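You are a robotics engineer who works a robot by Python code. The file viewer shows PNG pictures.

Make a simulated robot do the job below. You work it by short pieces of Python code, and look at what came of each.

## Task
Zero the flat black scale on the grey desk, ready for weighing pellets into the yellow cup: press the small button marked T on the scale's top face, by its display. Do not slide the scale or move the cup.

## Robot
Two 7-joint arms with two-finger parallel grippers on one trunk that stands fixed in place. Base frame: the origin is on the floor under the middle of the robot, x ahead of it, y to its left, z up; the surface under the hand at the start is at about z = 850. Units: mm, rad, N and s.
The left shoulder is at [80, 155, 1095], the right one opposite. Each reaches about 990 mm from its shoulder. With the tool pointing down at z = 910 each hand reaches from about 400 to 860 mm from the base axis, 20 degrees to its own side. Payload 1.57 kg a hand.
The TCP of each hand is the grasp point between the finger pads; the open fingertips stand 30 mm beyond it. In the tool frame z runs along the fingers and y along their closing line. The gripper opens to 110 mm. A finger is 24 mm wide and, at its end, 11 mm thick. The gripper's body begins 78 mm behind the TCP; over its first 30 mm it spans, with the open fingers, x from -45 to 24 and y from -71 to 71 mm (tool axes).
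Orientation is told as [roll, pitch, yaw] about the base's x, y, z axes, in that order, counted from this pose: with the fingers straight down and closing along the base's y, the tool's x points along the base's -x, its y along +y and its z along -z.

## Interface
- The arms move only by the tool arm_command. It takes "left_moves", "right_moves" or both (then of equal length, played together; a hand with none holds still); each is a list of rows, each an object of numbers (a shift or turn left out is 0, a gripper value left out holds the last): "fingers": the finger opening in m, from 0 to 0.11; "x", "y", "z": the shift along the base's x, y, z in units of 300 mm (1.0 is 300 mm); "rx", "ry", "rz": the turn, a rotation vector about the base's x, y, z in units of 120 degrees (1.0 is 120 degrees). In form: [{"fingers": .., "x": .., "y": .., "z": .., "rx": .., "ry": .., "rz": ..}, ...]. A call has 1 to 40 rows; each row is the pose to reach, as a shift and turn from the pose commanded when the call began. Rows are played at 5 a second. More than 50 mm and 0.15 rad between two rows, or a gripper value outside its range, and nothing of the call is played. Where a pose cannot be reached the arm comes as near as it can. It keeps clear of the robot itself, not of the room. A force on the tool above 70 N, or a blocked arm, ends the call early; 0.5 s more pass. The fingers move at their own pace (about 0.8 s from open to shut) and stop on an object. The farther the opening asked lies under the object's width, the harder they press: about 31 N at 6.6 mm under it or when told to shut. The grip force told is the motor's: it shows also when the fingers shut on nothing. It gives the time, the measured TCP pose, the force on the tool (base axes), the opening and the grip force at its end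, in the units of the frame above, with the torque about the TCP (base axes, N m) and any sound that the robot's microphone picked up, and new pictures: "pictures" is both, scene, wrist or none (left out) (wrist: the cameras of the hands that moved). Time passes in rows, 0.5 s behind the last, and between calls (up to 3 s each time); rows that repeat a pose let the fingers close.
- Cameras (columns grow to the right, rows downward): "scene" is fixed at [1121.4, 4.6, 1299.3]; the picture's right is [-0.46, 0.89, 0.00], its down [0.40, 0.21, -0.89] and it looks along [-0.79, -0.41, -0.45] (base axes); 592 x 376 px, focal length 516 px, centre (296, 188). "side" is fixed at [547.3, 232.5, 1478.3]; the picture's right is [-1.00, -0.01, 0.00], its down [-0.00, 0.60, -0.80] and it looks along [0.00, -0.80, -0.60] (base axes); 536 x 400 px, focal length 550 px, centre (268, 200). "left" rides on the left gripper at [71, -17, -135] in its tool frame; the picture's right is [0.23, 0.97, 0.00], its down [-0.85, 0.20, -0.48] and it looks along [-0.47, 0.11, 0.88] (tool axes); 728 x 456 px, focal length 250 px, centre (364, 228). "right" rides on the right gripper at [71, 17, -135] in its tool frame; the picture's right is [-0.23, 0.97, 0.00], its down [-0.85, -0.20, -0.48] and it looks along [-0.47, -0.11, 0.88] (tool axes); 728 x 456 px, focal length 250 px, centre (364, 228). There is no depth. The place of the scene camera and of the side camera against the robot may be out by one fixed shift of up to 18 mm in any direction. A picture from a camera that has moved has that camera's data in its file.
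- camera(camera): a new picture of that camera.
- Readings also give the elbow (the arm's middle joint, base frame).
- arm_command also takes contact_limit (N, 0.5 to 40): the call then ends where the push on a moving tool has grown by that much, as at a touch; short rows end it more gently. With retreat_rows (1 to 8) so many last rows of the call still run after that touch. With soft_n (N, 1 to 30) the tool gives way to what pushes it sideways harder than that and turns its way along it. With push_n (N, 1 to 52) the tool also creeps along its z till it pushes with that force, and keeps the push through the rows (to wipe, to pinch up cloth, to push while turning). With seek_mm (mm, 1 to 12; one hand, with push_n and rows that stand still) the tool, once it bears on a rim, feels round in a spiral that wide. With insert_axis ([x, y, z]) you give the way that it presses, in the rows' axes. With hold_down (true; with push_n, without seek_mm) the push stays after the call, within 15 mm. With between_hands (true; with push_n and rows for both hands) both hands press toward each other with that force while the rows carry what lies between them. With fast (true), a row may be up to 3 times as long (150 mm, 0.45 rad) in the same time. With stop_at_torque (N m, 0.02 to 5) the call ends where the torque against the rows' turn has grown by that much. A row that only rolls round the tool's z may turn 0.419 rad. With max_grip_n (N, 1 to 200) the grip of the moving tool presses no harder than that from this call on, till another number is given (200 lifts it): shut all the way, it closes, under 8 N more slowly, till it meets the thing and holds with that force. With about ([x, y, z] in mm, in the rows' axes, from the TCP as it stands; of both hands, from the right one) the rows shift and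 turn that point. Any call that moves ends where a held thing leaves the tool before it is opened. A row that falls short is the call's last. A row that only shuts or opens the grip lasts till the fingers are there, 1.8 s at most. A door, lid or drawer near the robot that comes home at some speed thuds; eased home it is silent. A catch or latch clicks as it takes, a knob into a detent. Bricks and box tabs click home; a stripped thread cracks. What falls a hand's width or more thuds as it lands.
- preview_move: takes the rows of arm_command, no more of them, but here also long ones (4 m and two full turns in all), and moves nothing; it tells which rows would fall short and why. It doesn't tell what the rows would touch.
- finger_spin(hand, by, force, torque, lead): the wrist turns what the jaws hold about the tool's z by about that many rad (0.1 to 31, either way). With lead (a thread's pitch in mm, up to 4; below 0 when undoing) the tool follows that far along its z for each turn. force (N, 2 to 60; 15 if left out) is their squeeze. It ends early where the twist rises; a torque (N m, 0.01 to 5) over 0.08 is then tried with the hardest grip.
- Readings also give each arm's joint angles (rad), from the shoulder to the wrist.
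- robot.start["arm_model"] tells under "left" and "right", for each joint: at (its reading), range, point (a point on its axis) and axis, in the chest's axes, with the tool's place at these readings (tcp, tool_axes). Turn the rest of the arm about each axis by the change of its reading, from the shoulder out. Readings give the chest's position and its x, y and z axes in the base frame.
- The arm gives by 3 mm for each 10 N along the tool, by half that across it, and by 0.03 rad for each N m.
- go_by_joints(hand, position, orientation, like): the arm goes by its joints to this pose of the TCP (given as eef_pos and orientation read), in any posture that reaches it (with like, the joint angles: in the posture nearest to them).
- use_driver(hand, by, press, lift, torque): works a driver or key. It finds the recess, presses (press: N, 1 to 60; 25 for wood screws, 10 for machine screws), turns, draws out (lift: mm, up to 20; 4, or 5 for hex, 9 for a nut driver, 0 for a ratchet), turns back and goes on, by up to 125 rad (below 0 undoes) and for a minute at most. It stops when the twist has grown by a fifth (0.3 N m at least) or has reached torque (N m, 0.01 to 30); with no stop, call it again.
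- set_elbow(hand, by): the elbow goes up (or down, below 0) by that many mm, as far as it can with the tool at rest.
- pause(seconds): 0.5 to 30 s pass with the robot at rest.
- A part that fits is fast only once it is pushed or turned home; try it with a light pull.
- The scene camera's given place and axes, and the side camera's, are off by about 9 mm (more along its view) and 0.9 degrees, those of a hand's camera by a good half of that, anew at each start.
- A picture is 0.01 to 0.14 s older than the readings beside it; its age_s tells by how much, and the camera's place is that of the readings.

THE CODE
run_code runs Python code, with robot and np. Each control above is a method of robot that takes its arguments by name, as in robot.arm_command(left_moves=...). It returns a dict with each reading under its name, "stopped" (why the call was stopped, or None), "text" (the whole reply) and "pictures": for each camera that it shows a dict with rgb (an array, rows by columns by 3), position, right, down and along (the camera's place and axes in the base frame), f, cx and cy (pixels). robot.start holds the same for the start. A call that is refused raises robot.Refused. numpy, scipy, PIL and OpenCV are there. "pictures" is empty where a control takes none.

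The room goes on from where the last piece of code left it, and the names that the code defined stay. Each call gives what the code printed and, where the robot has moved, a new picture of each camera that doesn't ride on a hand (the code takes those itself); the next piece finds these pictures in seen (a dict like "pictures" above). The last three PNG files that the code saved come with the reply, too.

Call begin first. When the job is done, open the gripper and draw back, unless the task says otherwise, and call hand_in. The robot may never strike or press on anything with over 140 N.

Request:
begin()

```text
The code runs in /workdir/runs/start0.
time_s: 0.0
left_eef_pos: [512.4, -35.8, 1086.6]
left_orientation: [0.001, 0.001, 0.0]
left_ft_force: [-1.1, 0.1, -1.1]
left_moment: [0.0, -0.01, -0.01]
left_finger_gap: 110.1
left_grip_force: 0.2
left_joint angles: [-0.559, 0.349, -0.091, 1.787, -0.127, 1.08, 0.536]
left_elbow: [224.4, 124.7, 1460.5]
right_eef_pos: [365.4, -547.3, 1061.1]
right_orientation: [0.002, 0.001, 0.0]
right_ft_force: [0.1, 0.2, -0.5]
right_moment: [0.0, 0.0, 0.02]
right_finger_gap: 110.2
right_grip_force: 0.1
right_joint angles: [0.888, 0.206, -0.007, 1.782, -0.113, 1.03, -0.843]
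right_elbow: [152.8, -307.4, 1451.8]
chest position: [83.0, -0.5, 1093.8]
chest axes: [[1.0, 0.0004, -0.0026], [-0.0004, 1.0, 0.0012], [0.0026, -0.0012, 1.0]]
at 0 s; pictures: scene, side
```

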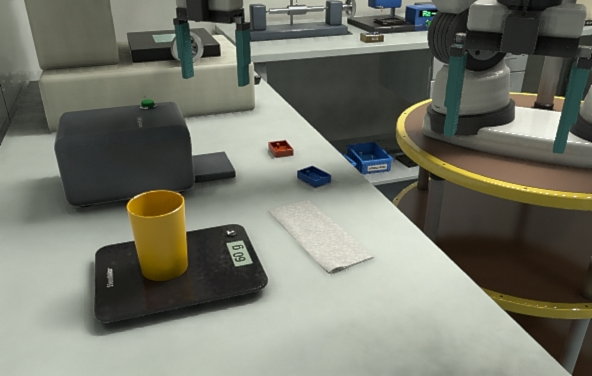

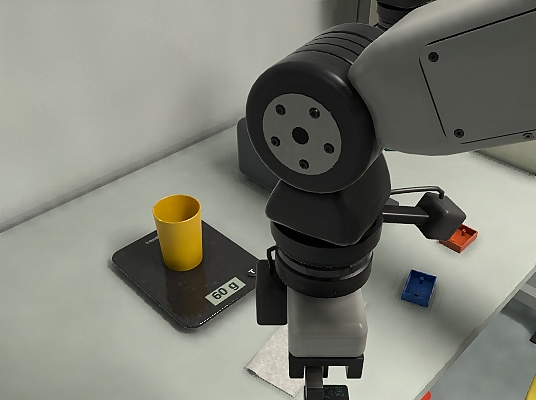

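```python
from PIL import Image
import numpy as np
print(robot.start.keys())
P={}
for c in ['scene','side','left','right']:
    r=robot.camera(camera=c)
    p=r['pictures'][c]; P[c]=p
    print(c,{k:(np.round(v,3) if k!='rgb' else v.shape) for k,v in p.items()})
def save(p,name,box=None,s=1):
    im=Image.fromarray(np.asarray(p['rgb']).astype(np.uint8))
    if box: im=im.crop(box)
    im=im.resize((int(im.width*s),int(im.height*s)),Image.LANCZOS); im.save(name)
save(P['left'],'l.png',s=1.6)
save(P['scene'],'sc.png',(80,170,290,340),5)
save(P['side'],'sd.png',(100,180,290,340),5)
print(robot.start['arm_model'])
```

```text
dict_keys(['stopped', 'text', 'time_s', 'left_eef_pos', 'left_orientation', 'left_ft_force', 'left_moment', 'left_finger_gap', 'left_grip_force', 'left_joint angles', 'left_elbow', 'right_eef_pos', 'right_orientation', 'right_ft_force', 'right_moment', 'right_finger_gap', 'right_grip_force', 'right_joint angles', 'right_elbow', 'chest position', 'chest axes', 'pictures', 'arm_model'])
scene {'position': array([1121.4,    4.6, 1299.3]), 'right': array([-0.455,  0.89 ,  0.   ]), 'down': array([ 0.401,  0.205, -0.893]), 'along': array([-0.795, -0.407, -0.45 ]), 'f': np.float64(516.5), 'cx': np.float64(296.0), 'cy': np.float64(188.0), 'age_s': np.float64(0.026), 'rgb': (376, 592, 3)}
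side {'position': array([ 547.3,  232.5, 1478.3]), 'right': array([-1.   , -0.006,  0.   ]), 'down': array([-0.003,  0.599, -0.8  ]), 'along': array([ 0.004, -0.8  , -0.599]), 'f': np.float64(549.5), 'cx': np.float64(268.0), 'cy': np.float64(200.0), 'age_s': np.float64(0.045), 'rgb': (400, 536, 3)}
left {'position': array([ 441.1,  -54.5, 1222.2]), 'right': array([-0.228,  0.974, -0.001]), 'down': array([0.855, 0.201, 0.477]), 'along': array([ 0.465,  0.108, -0.879]), 'f': np.float64(250.3), 'cx': np.float64(364.0), 'cy': np.float64(228.0), 'age_s': np.float64(0.02), 'rgb': (456, 728, 3)}
right {'position': array([ 295.5, -531.3, 1195.4]), 'right': array([0.226, 0.974, 0.001]), 'down': array([ 0.855, -0.199,  0.478]), 'along': array([ 0.466, -0.107, -0.878]), 'f': np.float64(250.3), 'cx': np.float64(364.0), 'cy': np.float64(228.0), 'age_s': np.float64(0.013), 'rgb': (456, 728, 3)}
{'left': {'at': [-0.55868, 0.34941, -0.09146, 1.78774, -0.12671, 1.08088, 0.53564], 'range': [[-2.25147, 2.25147], [-1.46608, 2.05949], [-2.56563, 2.56563], [0.03491, 2.56563], [-2.86234, 2.86234], [-2.00713, 2.00713], [-3.00197, 3.00197]], 'point': [[-2.4, 132.3, -147.9], [-2.8, 156.3, 0.1], [31.0, 153.0, 112.8], [142.5, 127.2, 365.3], [245.0, 72.1, 347.1], [424.9, -34.5, 236.7], [425.2, -34.6, 166.7]], 'axis': [[-0.0025, 0.1605, 0.987], [0.5304, 0.837, -0.1348], [-0.2878, 0.0283, -0.9573], [0.4554, 0.8834, -0.1108], [-0.7608, 0.4508, 0.4669], [0.5101, 0.8601, 0.0009], [-0.0041, 0.0014, 1.0]], 'slides': [False, False, False, False, False, False, False], 'tcp': [425.9, -34.8, -6.3], 'tool_axes': [[-1.0, -0.0004, -0.0041], [-0.0003, 1.0, -0.0014], [0.0041, -0.0014, -1.0]]}, 'right': {'at': [0.8882, 0.20665, -0.00663, 1.78146, -0.11362, 1.02992, -0.84264], 'range': [[-2.25147, 2.25147], [-1.46608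, 2.05949], [-2.56563, 2.56563], [0.03491, 2.56563], [-2.86234, 2.86234], [-2.00713, 2.00713], [-3.00197, 3.00197]], 'point': [[-2.4, -129.9, -147.6], [-2.8, -153.7, 0.5], [12.1, -190.4, 111.3], [70.6, -303.8, 357.4], [144.1, -392.6, 333.4], [279.6, -544.1, 212.4], [279.9, -544.2, 142.4]], 'axis': [[0.0025, 0.1581, -0.9874], [0.7757, 0.6228, 0.1017], [0.127, -0.3119, 0.9416], [0.7798, 0.6181, 0.0996], [0.5729, -0.6404, -0.5115], [0.7461, 0.6658, 0.0022], [0.0042, -0.0015, -1.0]], 'slides': [False, False, False, False, False, False, False], 'tcp': [280.6, -544.4, -30.6], 'tool_axes': [[-1.0, -0.0003, -0.0042], [-0.0003, 1.0, -0.0015], [0.0042, -0.0015, -1.0]]}}
at 0 s; pictures: l.png, sc.png, sd.png
```

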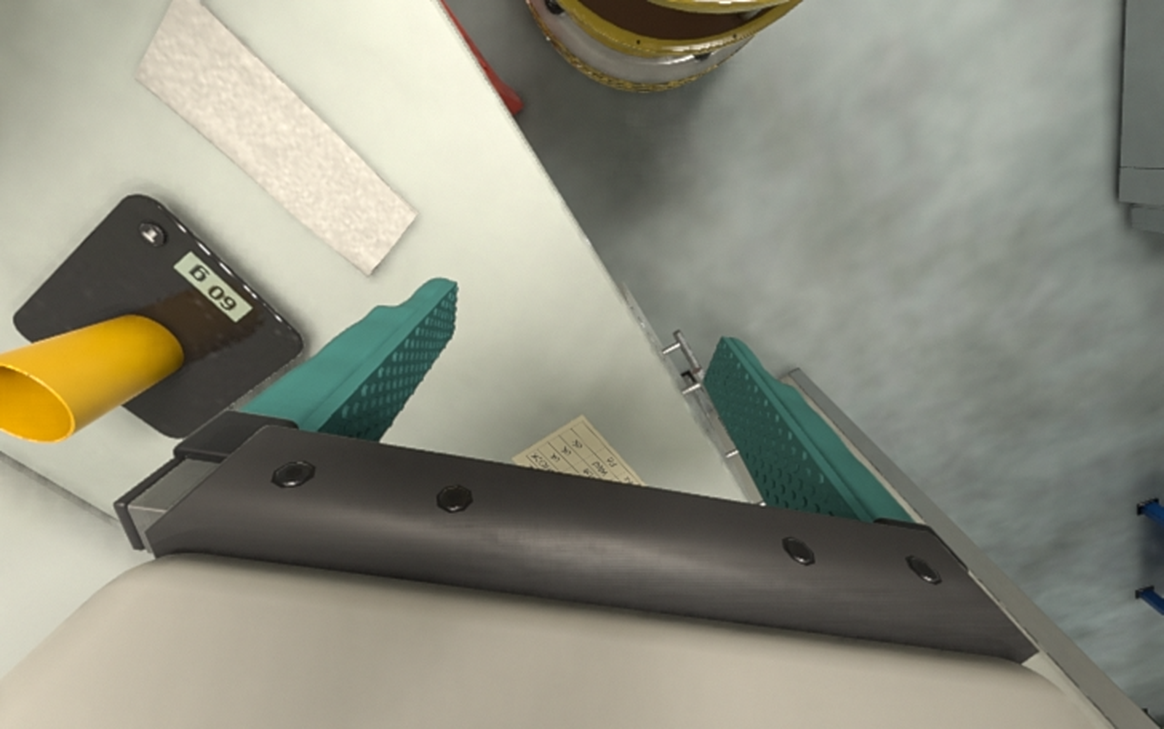

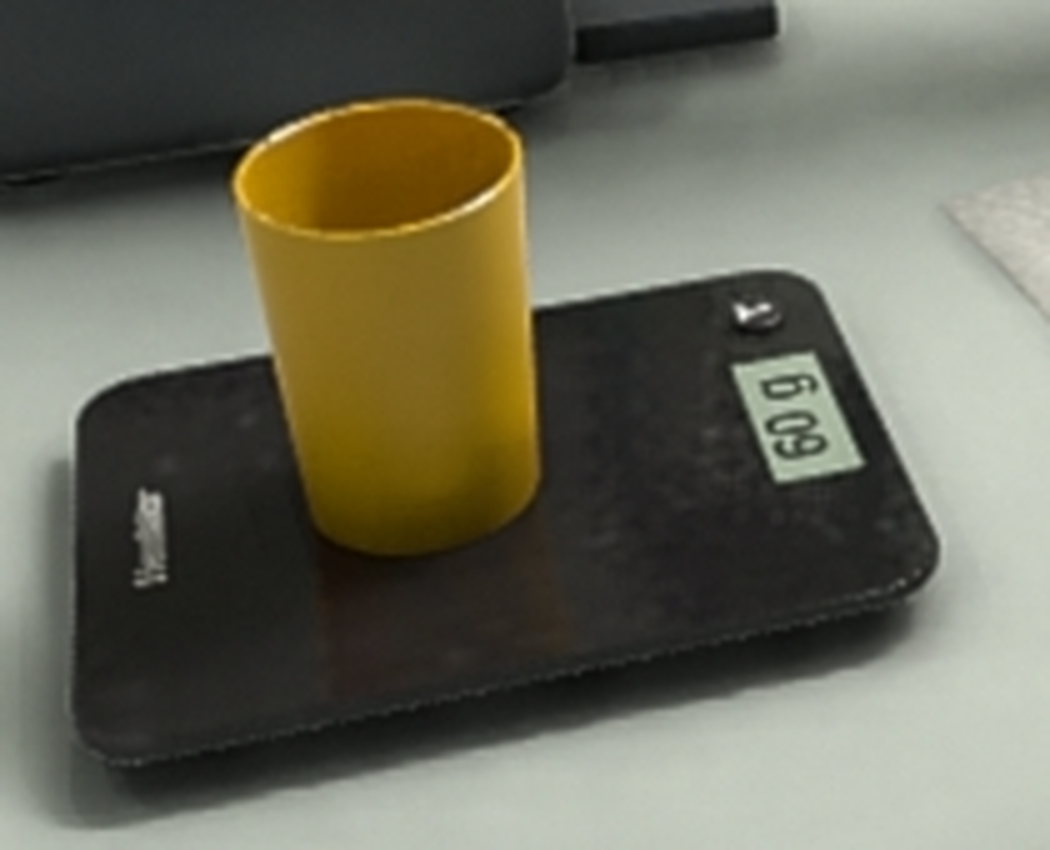

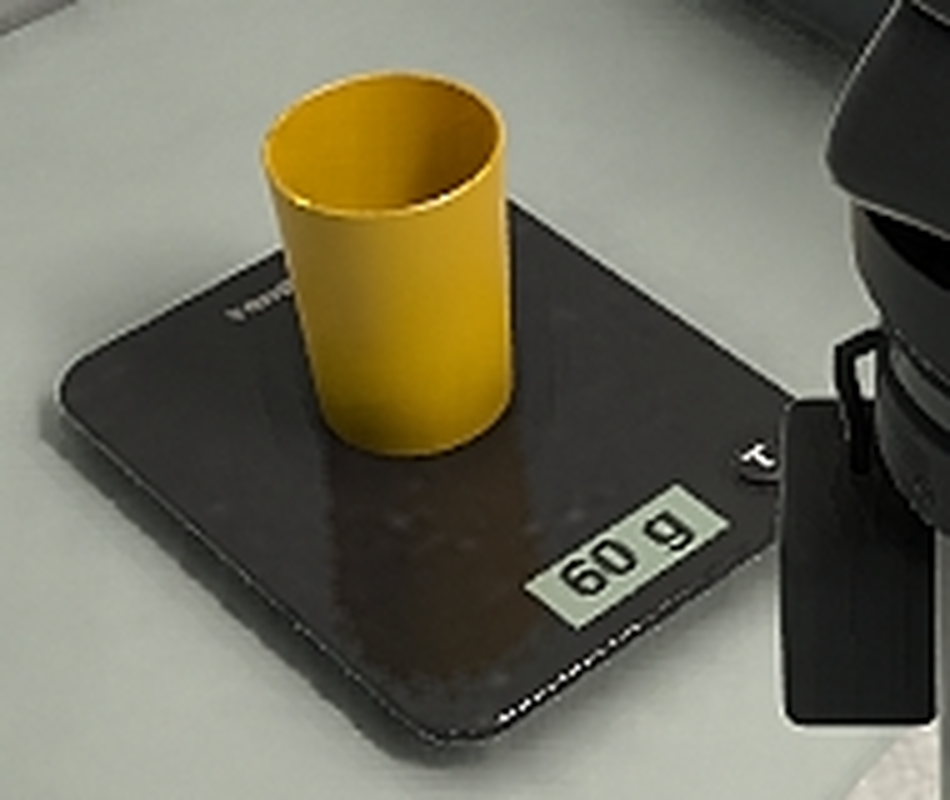

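```python
def ray(p,u,v):
    d=np.array(p['along'])+np.array(p['right'])*(u-p['cx'])/p['f']+np.array(p['down'])*(v-p['cy'])/p['f']
    return np.array(p['position'],float),d/np.linalg.norm(d)
def tri(rs):
    A=np.zeros((3,3));b=np.zeros(3)
    for o,d in rs:
        M=np.eye(3)-np.outer(d,d);A+=M;b+=M@o
    x=np.linalg.solve(A,b)
    return x,[round(float(np.linalg.norm(np.cross(x-o,d))),1) for o,d in rs]
def onz(p,u,v,z):
    o,d=ray(p,u,v);return o+d*(z-o[2])/d[2]
def proj(p,X):
    q=np.array(X)-p['position'];z=q@p['along']
    return p['cx']+p['f']*(q@p['right'])/z,p['cy']+p['f']*(q@p['down'])/z
np.set_printoptions(precision=1,suppress=True)
rs=[ray(P['scene'],231,232.2),ray(P['side'],252,271.4),ray(P['left'],95,145.6)]
print(tri(rs),tri(rs[:2]),tri(rs[1:]),tri(rs[::2]))
print('cup top',tri([ray(P['scene'],80+378/5,170+168/5),ray(P['side'],100+384/5,180+143/5),ray(P['left'],30/1.6,402/1.6)]))
for z in (865,875):
    print(z,[onz(P['scene'],80+u/5,170+v/5,z) for u,v in [(70,385),(800,262),(955,575),(80,770)]])
save(P['right'],'r.png',s=1.6)
```

```text
(array([ 577.4, -379. ,  888.8]), [5.0, 4.7, 2.0]) (array([ 575.2, -381.5,  886.8]), [4.5, 4.5]) (array([ 575. , -367.3,  897. ]), [2.0, 2.0]) (array([ 579.1, -379.8,  891. ]), [2.9, 2.9])
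cup top (array([ 689.1, -411.8,  982.1]), [6.3, 3.8, 4.7])
865 [array([ 672.5, -570.4,  865. ]), array([ 509.1, -412.3,  865. ]), array([ 631.3, -284.3,  865. ]), array([ 796.4, -437.2,  865. ])]
875 [array([ 682.8, -557.2,  875. ]), array([ 523.2, -402.7,  875. ]), array([ 642.5, -277.7,  875. ]), array([ 803.9, -427. ,  875. ])]
at 0 s; pictures: r.png
```

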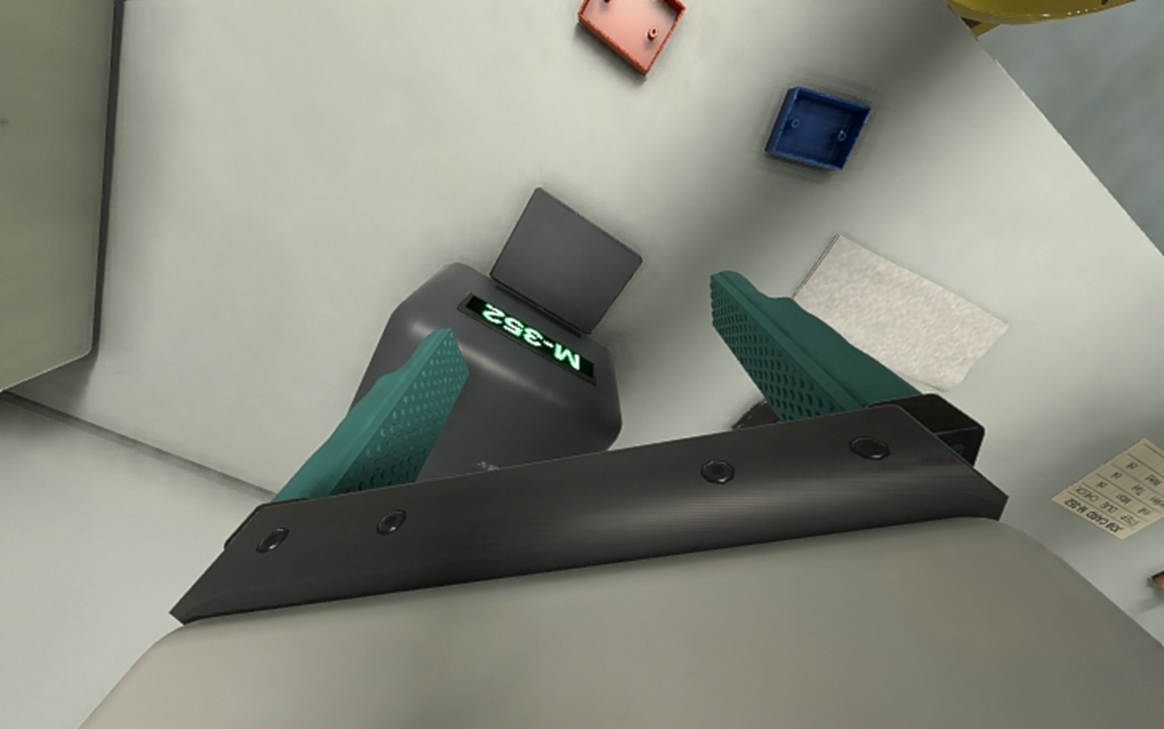

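```python
cur={'right':np.array(robot.start['right_eef_pos'],float)}
def mv(d,hand='right',step=30,fingers=None,hold=2,**kw):
    d=np.array(d,float);n=max(1,int(np.ceil(np.linalg.norm(d)/step)))
    rows=[]
    for i in list(range(1,n+1))+[n]*hold:
        q=d*i/n/300
        row={'x':float(q[0]),'y':float(q[1]),'z':float(q[2])}
        if fingers is not None: row['fingers']=fingers
        rows.append(row)
    r=robot.arm_command(**{hand+'_moves':rows},**kw)
    print(r['stopped'],r[hand+'_eef_pos'],r[hand+'_orientation'],r[hand+'_ft_force'],r[hand+'_finger_gap'])
    return r
d=np.array([560,-379,1070])-cur['right']
print(robot.preview_move(right_moves=[{'x':d[0]/300,'y':d[1]/300,'z':d[2]/300},{'x':(d[0]+20)/300,'y':d[1]/300,'z':(d[2]-160)/300}])['text'])
r=mv(d,pictures='wrist')
A=r['pictures']['right'];save(A,'a.png',s=1.6)
print(r['text'])
```

```text
every row is in reach
None [560.0, -375.9, 1069.3] [0.002, 0.001, 0.0] [-0.9, -1.1, 0.2] 110.2
time_s: 3.1
left_eef_pos: [512.2, -35.8, 1086.2]
left_orientation: [0.001, 0.001, 0.0]
left_ft_force: [0.2, -0.2, 0.9]
left_mean force: [-0.21, 0.06, -0.14]
left_moment: [0.01, 0.01, 0.01]
left_finger_gap: 110.1
left_grip_force: 0.0
left_joint angles: [-0.56, 0.349, -0.091, 1.789, -0.127, 1.082, 0.538]
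left_elbow: [224.5, 126.1, 1460.8]
right_eef_pos: [560.0, -375.9, 1069.3]
right_orientation: [0.002, 0.001, 0.0]
right_ft_force: [-0.9, -1.1, 0.2]
right_mean force: [0.3, -0.22, -0.19]
right_moment: [0.03, 0.02, -0.03]
right_finger_gap: 110.2
right_grip_force: 0.2
right_joint angles: [0.459, 0.365, 0.122, 1.609, -0.215, 1.122, -0.258]
right_elbow: [238.9, -283.9, 1430.4]
right joints allow a turn about the tool's z of: [3.491, -3.491]
chest position: [83.5, -0.2, 1093.7]
chest axes: [[1.0, 0.0, -0.003], [0.0, 1.0, 0.0009], [0.003, -0.0009, 1.0]]
at 3 s; pictures: scene, side, a.png
```

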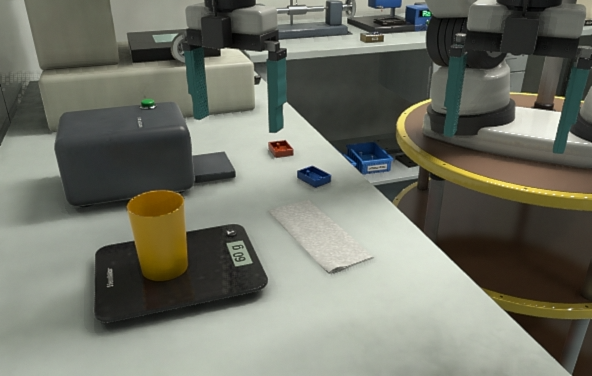

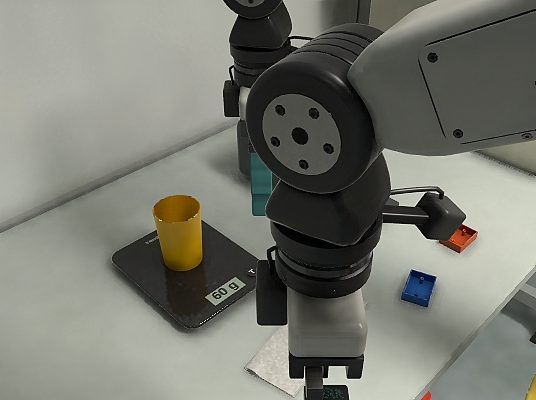

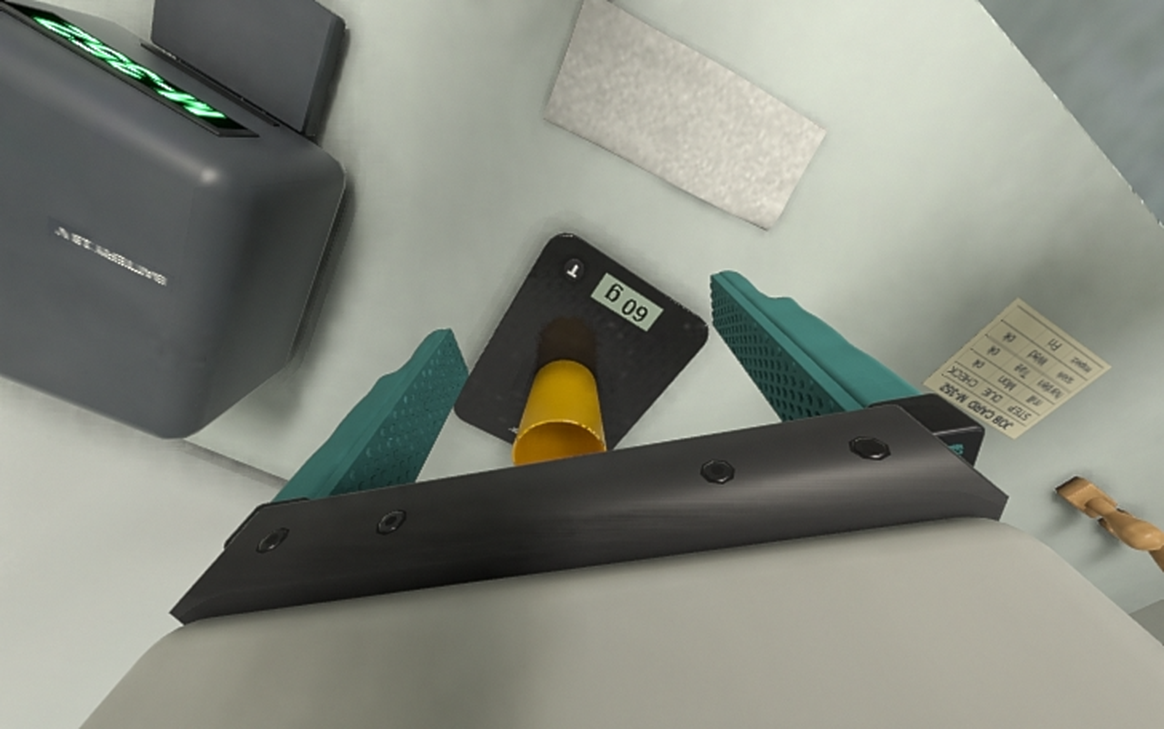

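```python
r=mv([0,0,0],fingers=0.0,hold=6,pictures='wrist')
A=r['pictures']['right']
r=mv([0,30,-70],pictures='none'); r=robot.pause(seconds=0.7); print(r['right_eef_pos'])
B=robot.camera(camera='right')['pictures']['right']
r=mv([0,-60,0],pictures='none'); r=robot.pause(seconds=0.7); print(r['right_eef_pos'])
C=robot.camera(camera='right')['pictures']['right']
for n,p in zip('abc',(A,B,C)):
    print(p['position'],proj(p,[577,-379,888]))
    save(p,n+'.png',(264,100,464,300),5)
```

```text
None [559.7, -376.3, 1069.0] [0.0, 0.003, 0.002] [-0.2, 0.7, -0.2] 0.0
None [560.1, -349.6, 999.7] [0.0, 0.003, 0.0] [0.2, -1.2, 0.3] 0.0
[560.1, -349.5, 999.7]
None [557.6, -408.9, 998.9] [0.002, 0.003, 0.002] [-1.0, -0.1, 0.3] 0.0
[557.5, -409.0, 999.0]
[ 489.8 -360.8 1204.5] (np.float64(365.7912926373129), np.float64(171.19757526257084))
[ 490.1 -330.8 1134. ] (np.float64(337.88714719680735), np.float64(196.1790719005998))
[ 487.3 -392.4 1134.3] (np.float64(396.4962052027942), np.float64(185.70060530947333))
at 9 s; pictures: scene, side, a.png, b.png, c.png
```

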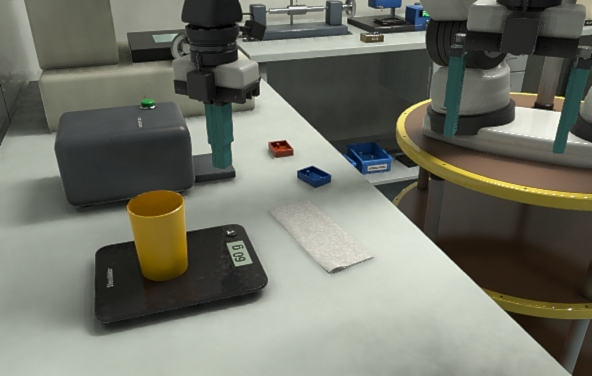

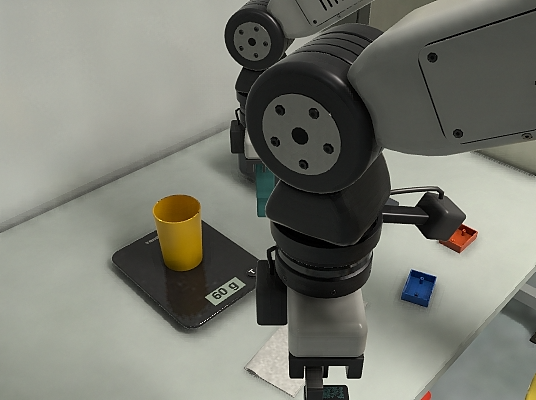

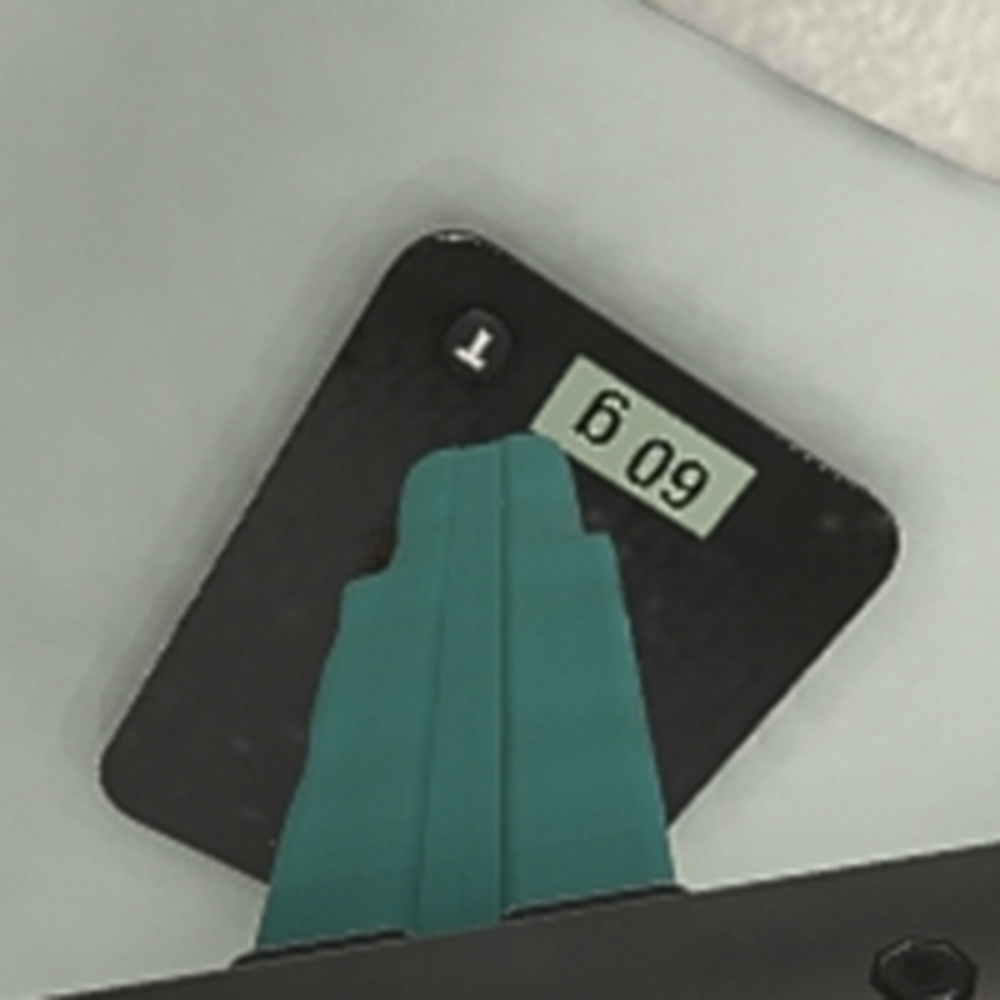

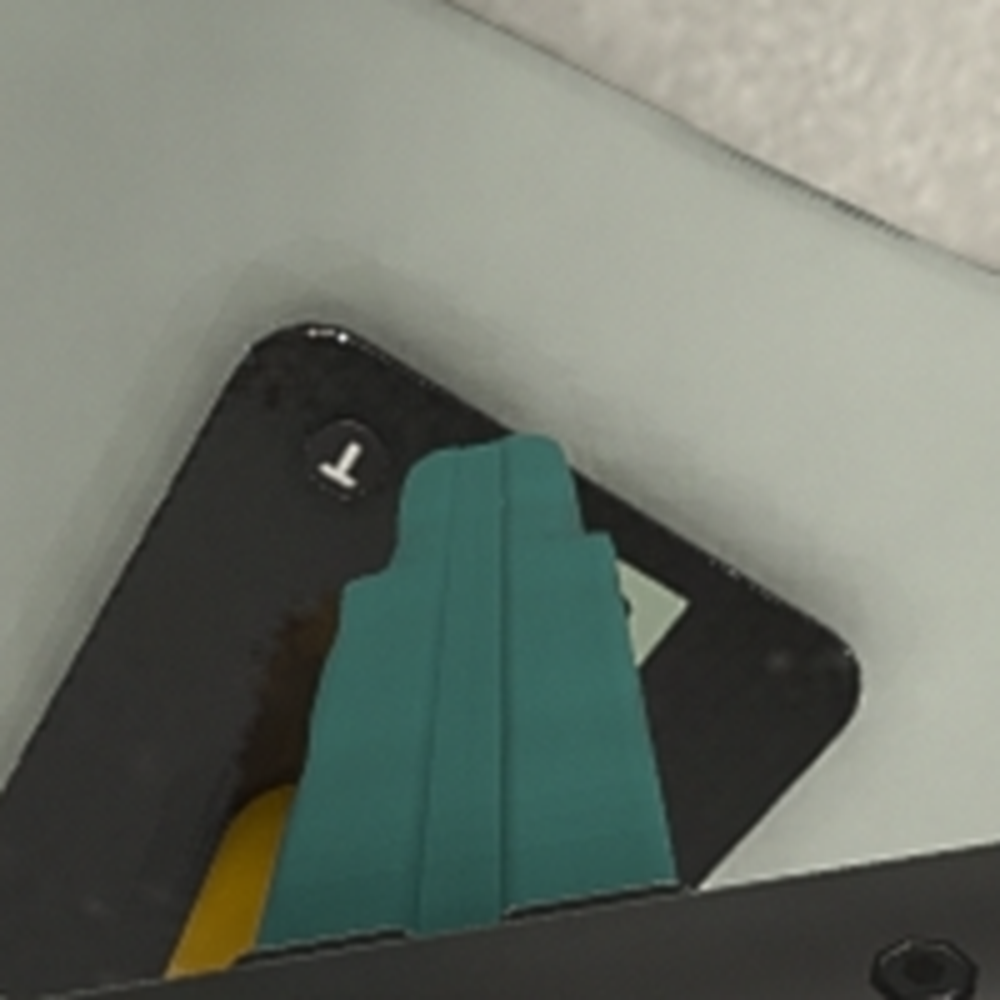

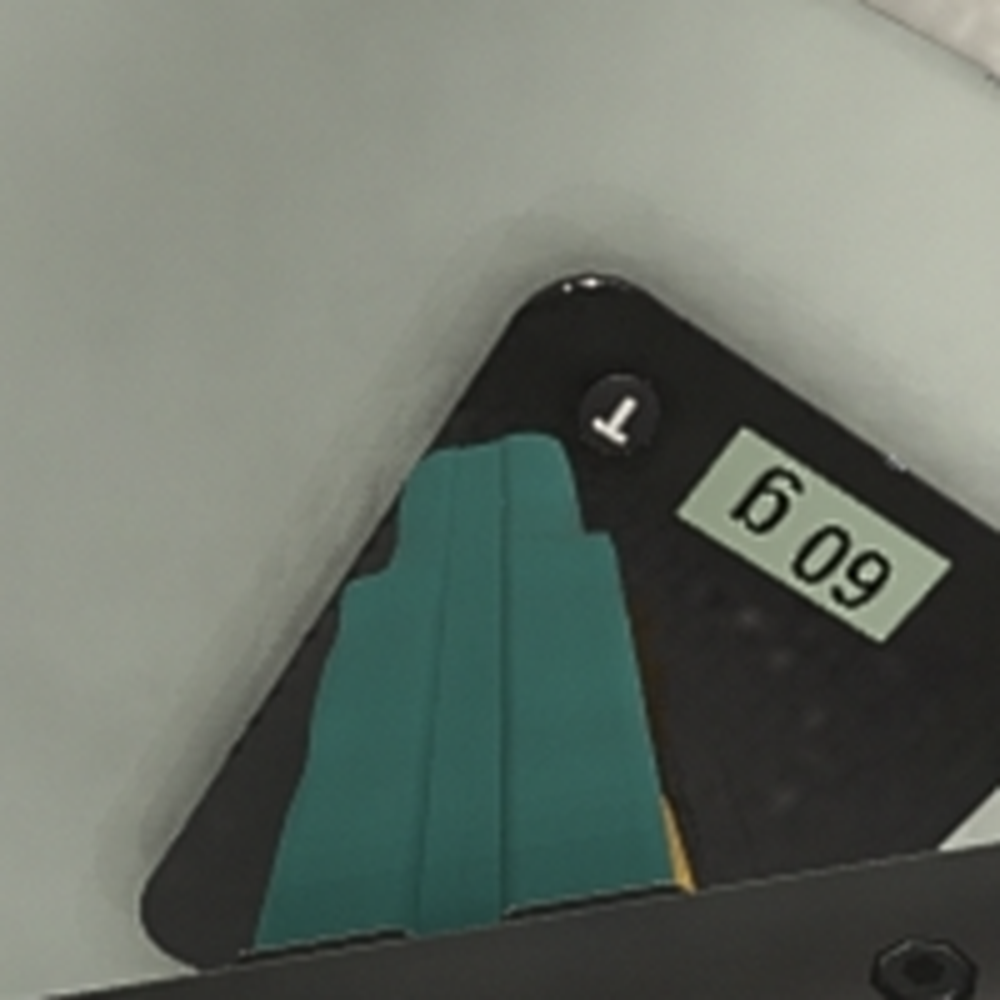

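```python
f=lambda u,v:(264+u/5,100+v/5)
rs=[ray(A,*f(477,345)),ray(B,*f(344,460)),ray(C,*f(619,415))]
print(tri(rs),tri(rs[1:]))
tcp=np.array(r['right_eef_pos'])
for dx in (-12,-9,0,12):
  for dy in (-11,0,11):
    u,v=proj(C,tcp+[dx,dy,-30]);print(dx,dy,round((u-264)*5),round((v-100)*5))
# display corners
print(tri([ray(A,*f(580,354)),ray(C,*f(742,427))]),tri([ray(A,*f(757,473)),ray(B,*f(688,603)),ray(C,*f(952,563))]))
```

```text
(array([ 577.3, -387. ,  870.8]), [0.8, 0.6, 0.8]) (array([ 577.9, -386.8,  869.9]), [0.5, 0.5])
-12 -11 402 472
-12 0 478 455
-12 11 556 438
-9 -11 408 491
-9 0 483 475
-9 11 560 458
0 -11 424 548
0 0 498 532
0 11 573 516
12 -11 444 620
12 0 516 605
12 11 589 590
(array([ 584.3, -361.4,  876.6]), [0.5, 0.5]) (array([ 630.6, -318.2,  869.9]), [0.8, 0.7, 0.5])
at 9 s; pictures: none, as the robot has not moved
```

```python
mv([-55,20,0],hand='left',pictures='none')
r=mv(np.array([577.5,-387,960])-tcp,pictures='none')
r=mv(np.array([577.5,-387,922])-np.array(r['right_eef_pos']),step=15,hold=4,pictures='both')
D=r['pictures']['right']
save(D,'a.png',(264,100,464,300),5)
save(r['pictures']['scene'],'sc.png',(120,130,300,310),5)
save(r['pictures']['side'],'sd.png',(150,160,330,340),5)
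```

```text
None [453.1, -15.6, 1085.8] [0.001, 0.001, 0.0] [0.9, -0.2, -0.4] 110.1
None [579.0, -383.4, 960.9] [0.0, 0.003, 0.002] [0.6, 0.2, -0.1] 0.0
None [577.9, -390.5, 923.3] [0.0, 0.003, 0.002] [-0.6, 0.4, 0.5] 0.0
Traceback (most recent call last):
  File "code6", line 8, in <module>
    save(r['pictures']['side'],'sd.png',(150,160,330,340),5)
         ~~~~~~~~~~~~~^^^^^^^^
KeyError: 'side'
at 14 s; pictures: scene, side, a.png, sc.png
```

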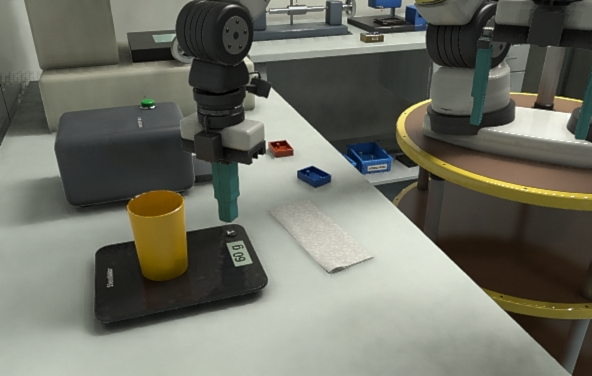

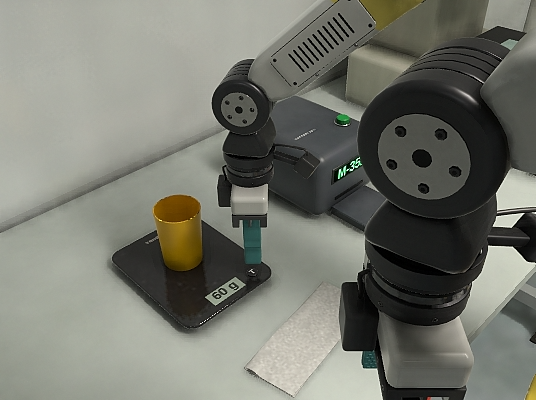

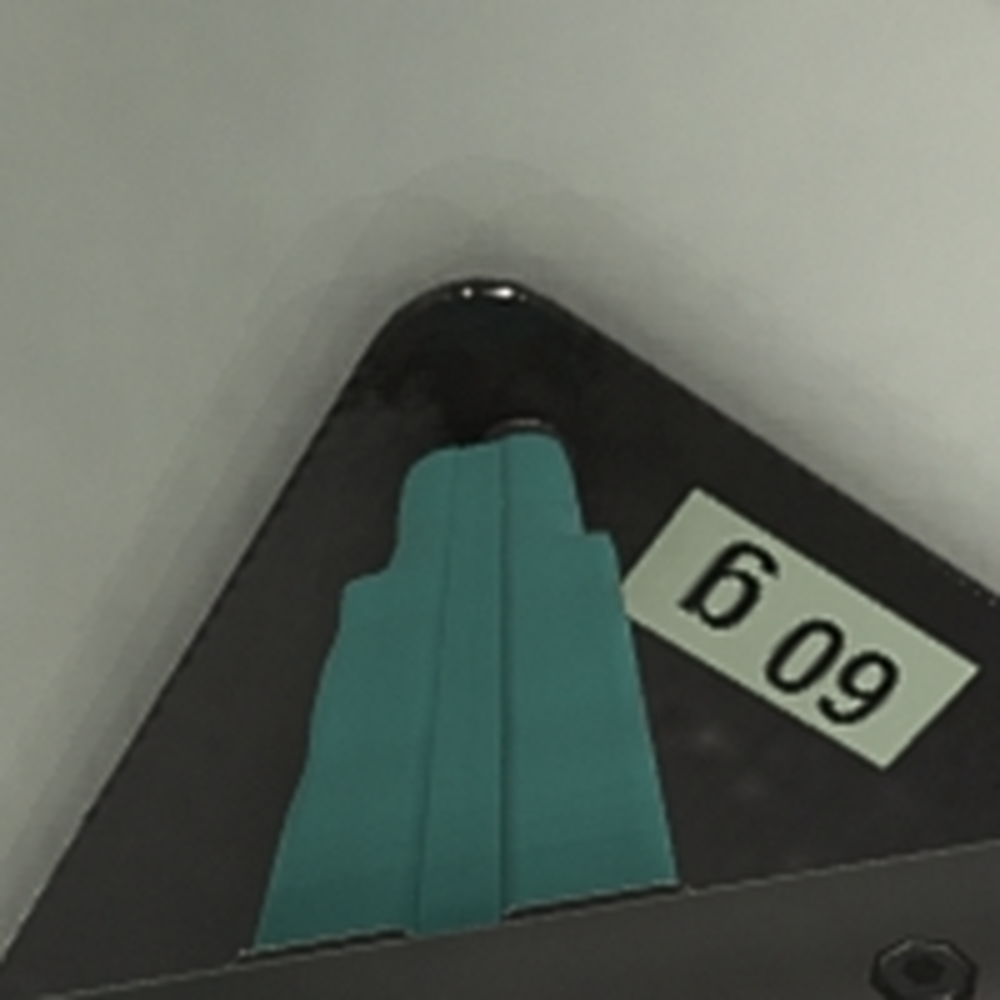

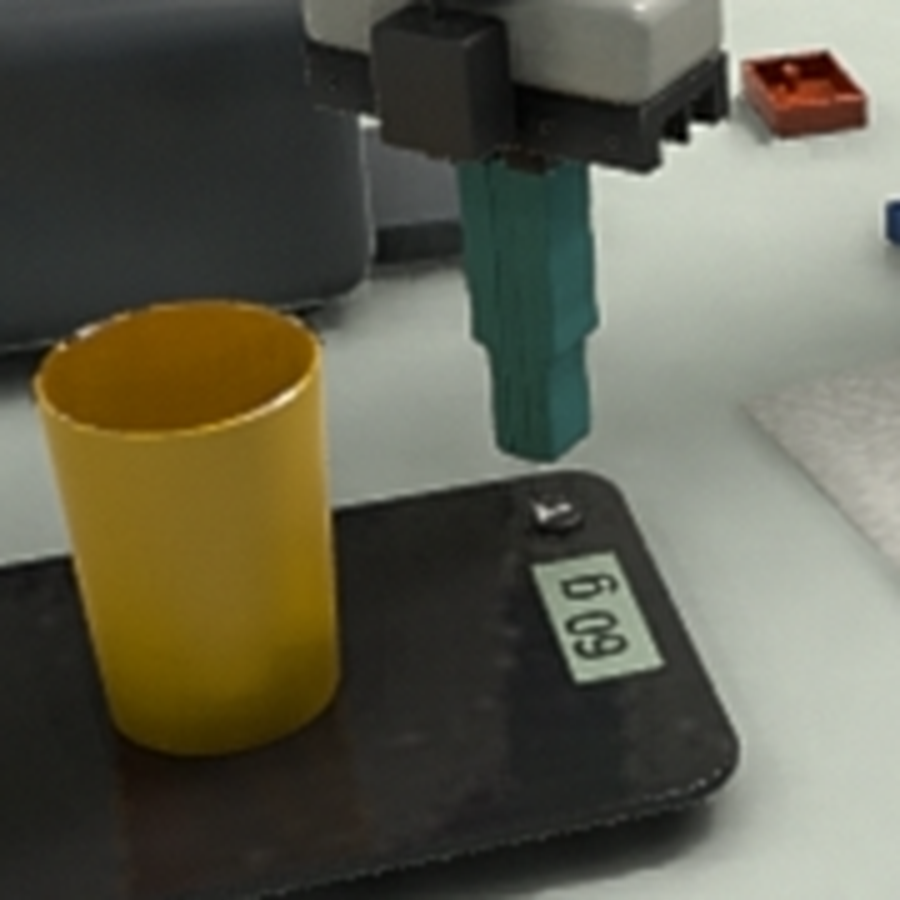

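```python
print(tri([ray(A,*f(580,354)),ray(C,*f(742,427)),ray(D,*f(696,487))]),tri([ray(A,*f(757,473)),ray(B,*f(688,603)),ray(C,*f(952,563)),ray(D,*f(980,668))]))
r=mv([0,4,-11],step=6,hold=4,pictures='both')
E=r['pictures']['right']
save(E,'a.png',(264,100,464,300),5)
save(r['pictures']['scene'],'sc.png',(190,180,280,270),10)
save(robot.camera(camera='side')['pictures']['side'],'sd.png',(200,220,290,310),10)
```

```text
(array([ 585.1, -361.2,  873.5]), [0.3, 0.8, 0.5]) (array([ 630.5, -318.1,  870. ]), [0.9, 0.6, 0.5, 0.3])
None [577.9, -385.5, 911.9] [0.0, 0.003, 0.002] [0.4, -0.4, 0.0] 0.0
at 15 s; pictures: scene, side, a.png, sc.png, sd.png
```

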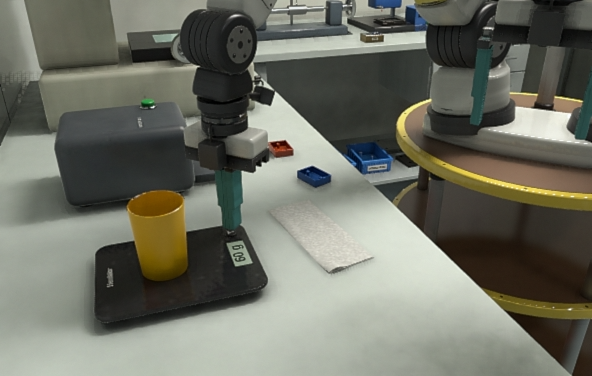

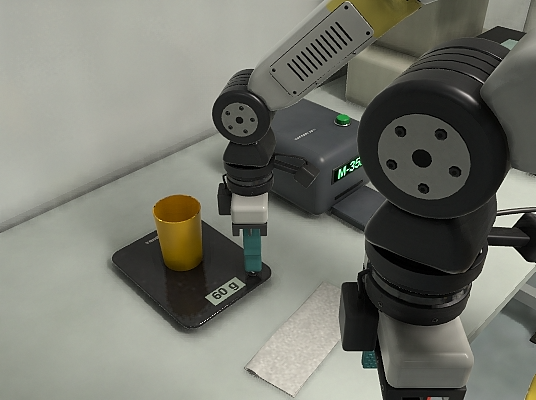

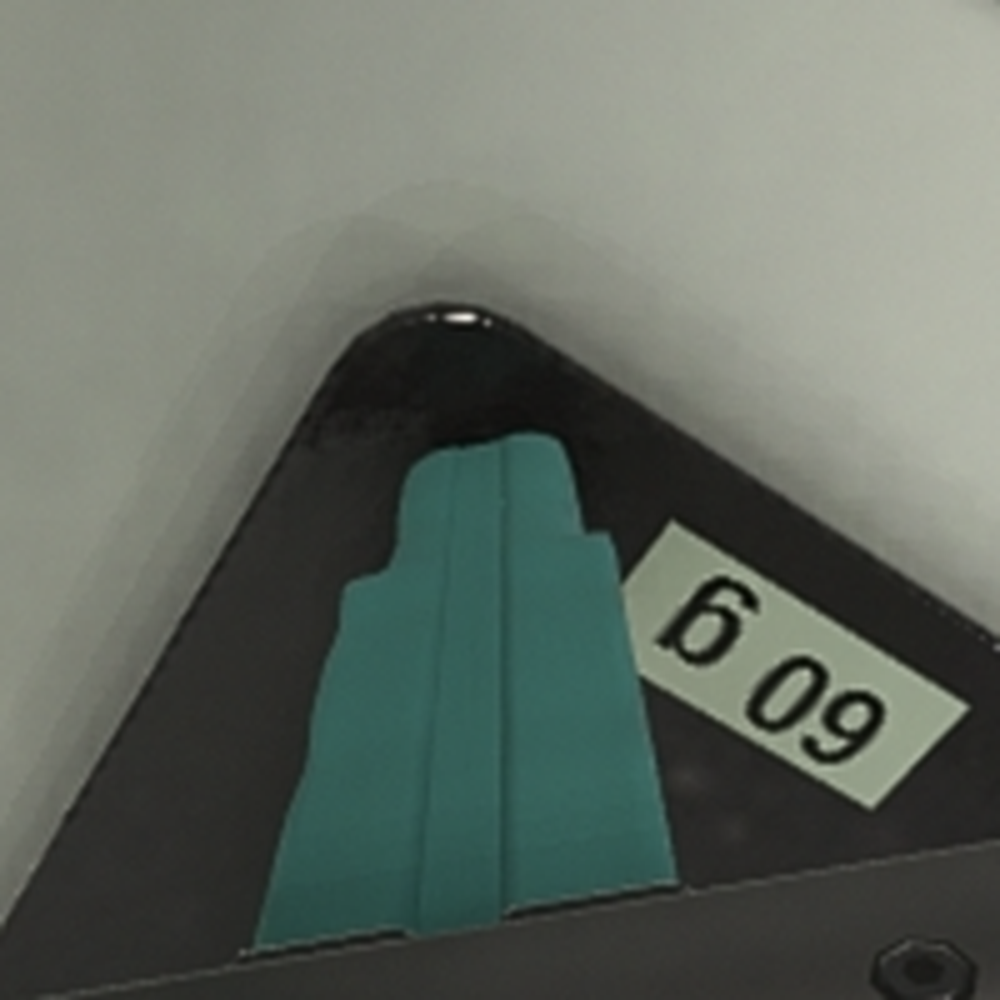

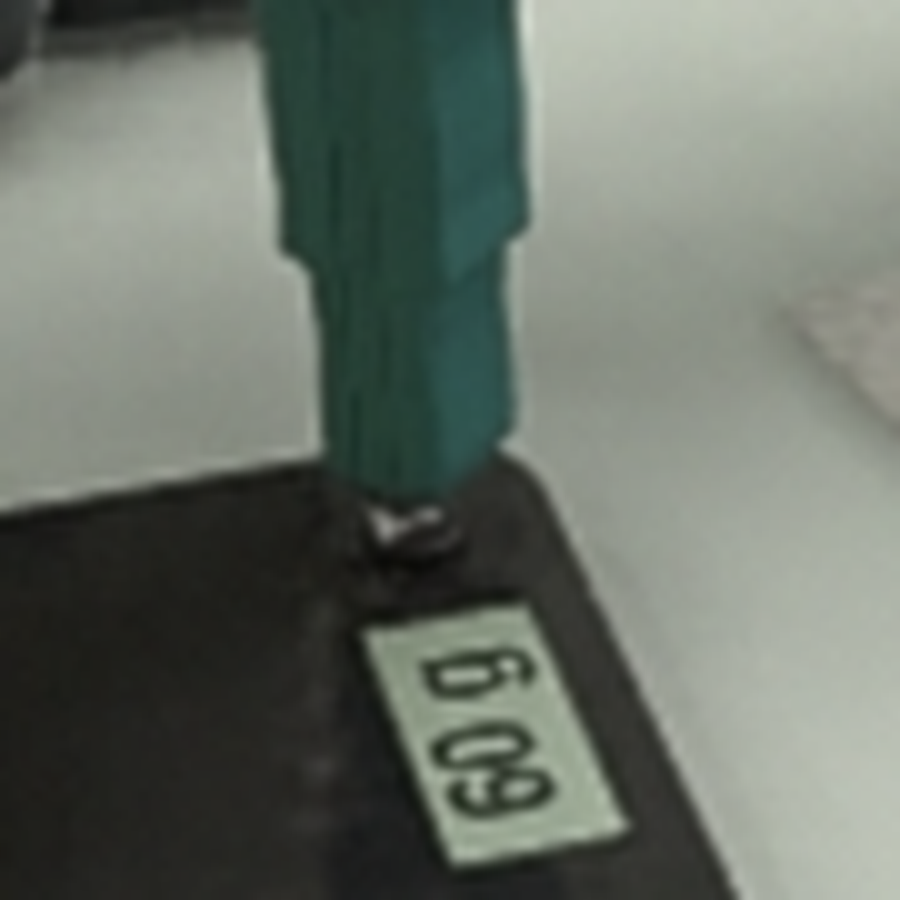

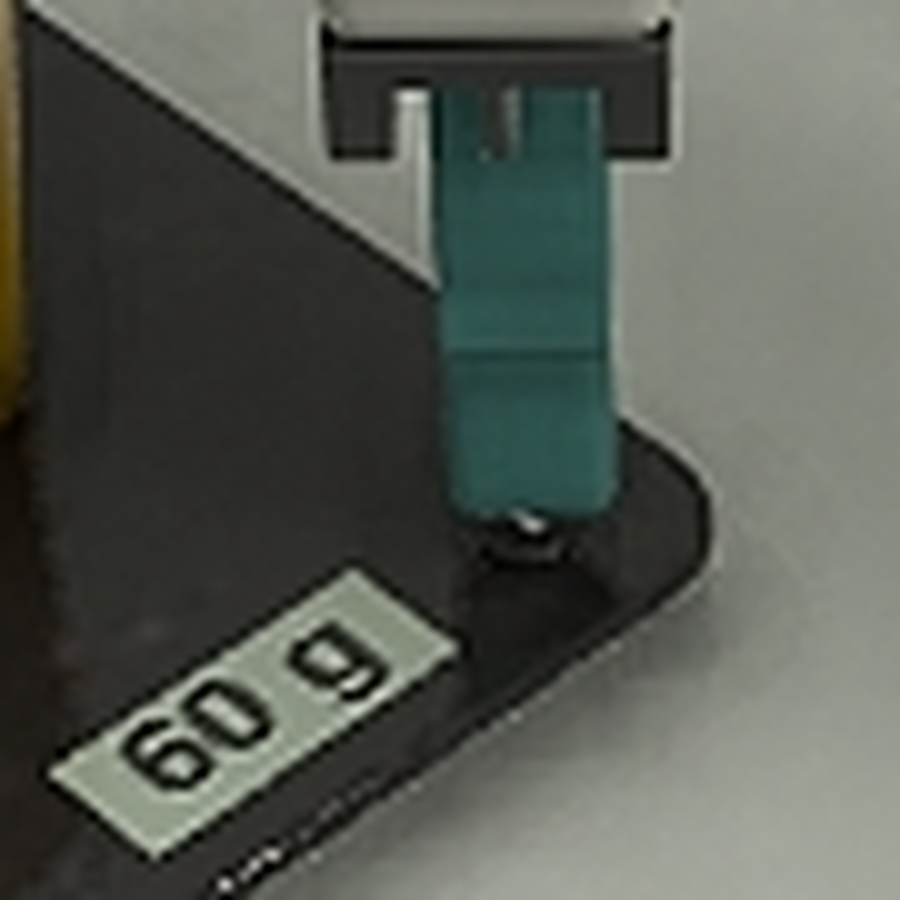

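```python
zs=[-i for i in range(1,17)]+[-10,-2,6]
r=robot.arm_command(right_moves=[{'z':z/300} for z in zs],contact_limit=4,retreat_rows=3,pictures='both')
print(r['text'])
save(r['pictures']['right'],'a.png',(264,100,464,300),4)
r=robot.pause(seconds=2)
save(robot.camera(camera='right')['pictures']['right'],'b.png',(264,100,464,300),4)
```

```text
time_s: 19.7
left_eef_pos: [453.2, -15.5, 1085.7]
left_orientation: [0.001, 0.001, 0.0]
left_ft_force: [0.3, 0.2, 0.5]
left_moment: [-0.01, 0.02, 0.0]
left_finger_gap: 110.1
left_grip_force: 0.1
left_joint angles: [-0.581, 0.208, -0.086, 1.984, -0.145, 1.03, 0.578]
left_elbow: [177.8, 154.8, 1472.7]
right_eef_pos: [578.8, -386.2, 921.9]
right_orientation: [0.0, 0.003, 0.0]
right_ft_force: [0.7, 0.2, -1.1]
right_moment: [0.01, -0.01, 0.02]
right_finger_gap: 0.0
right_grip_force: 23.5
right_joint angles: [0.48, 0.592, 0.099, 1.688, -0.281, 0.82, -0.213]
right_elbow: [303.0, -314.8, 1374.3]
right joints allow a turn about the tool's z of: [4.014, -3.316]
a touch in row 16; it went on from row 17
chest position: [83.6, -2.1, 1095.5]
chest axes: [[1.0, 0.0, -0.003], [0.0, 1.0, 0.0009], [0.003, -0.0009, 1.0]]
heard: click
at 22 s; pictures: scene, side, a.png, b.png
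```

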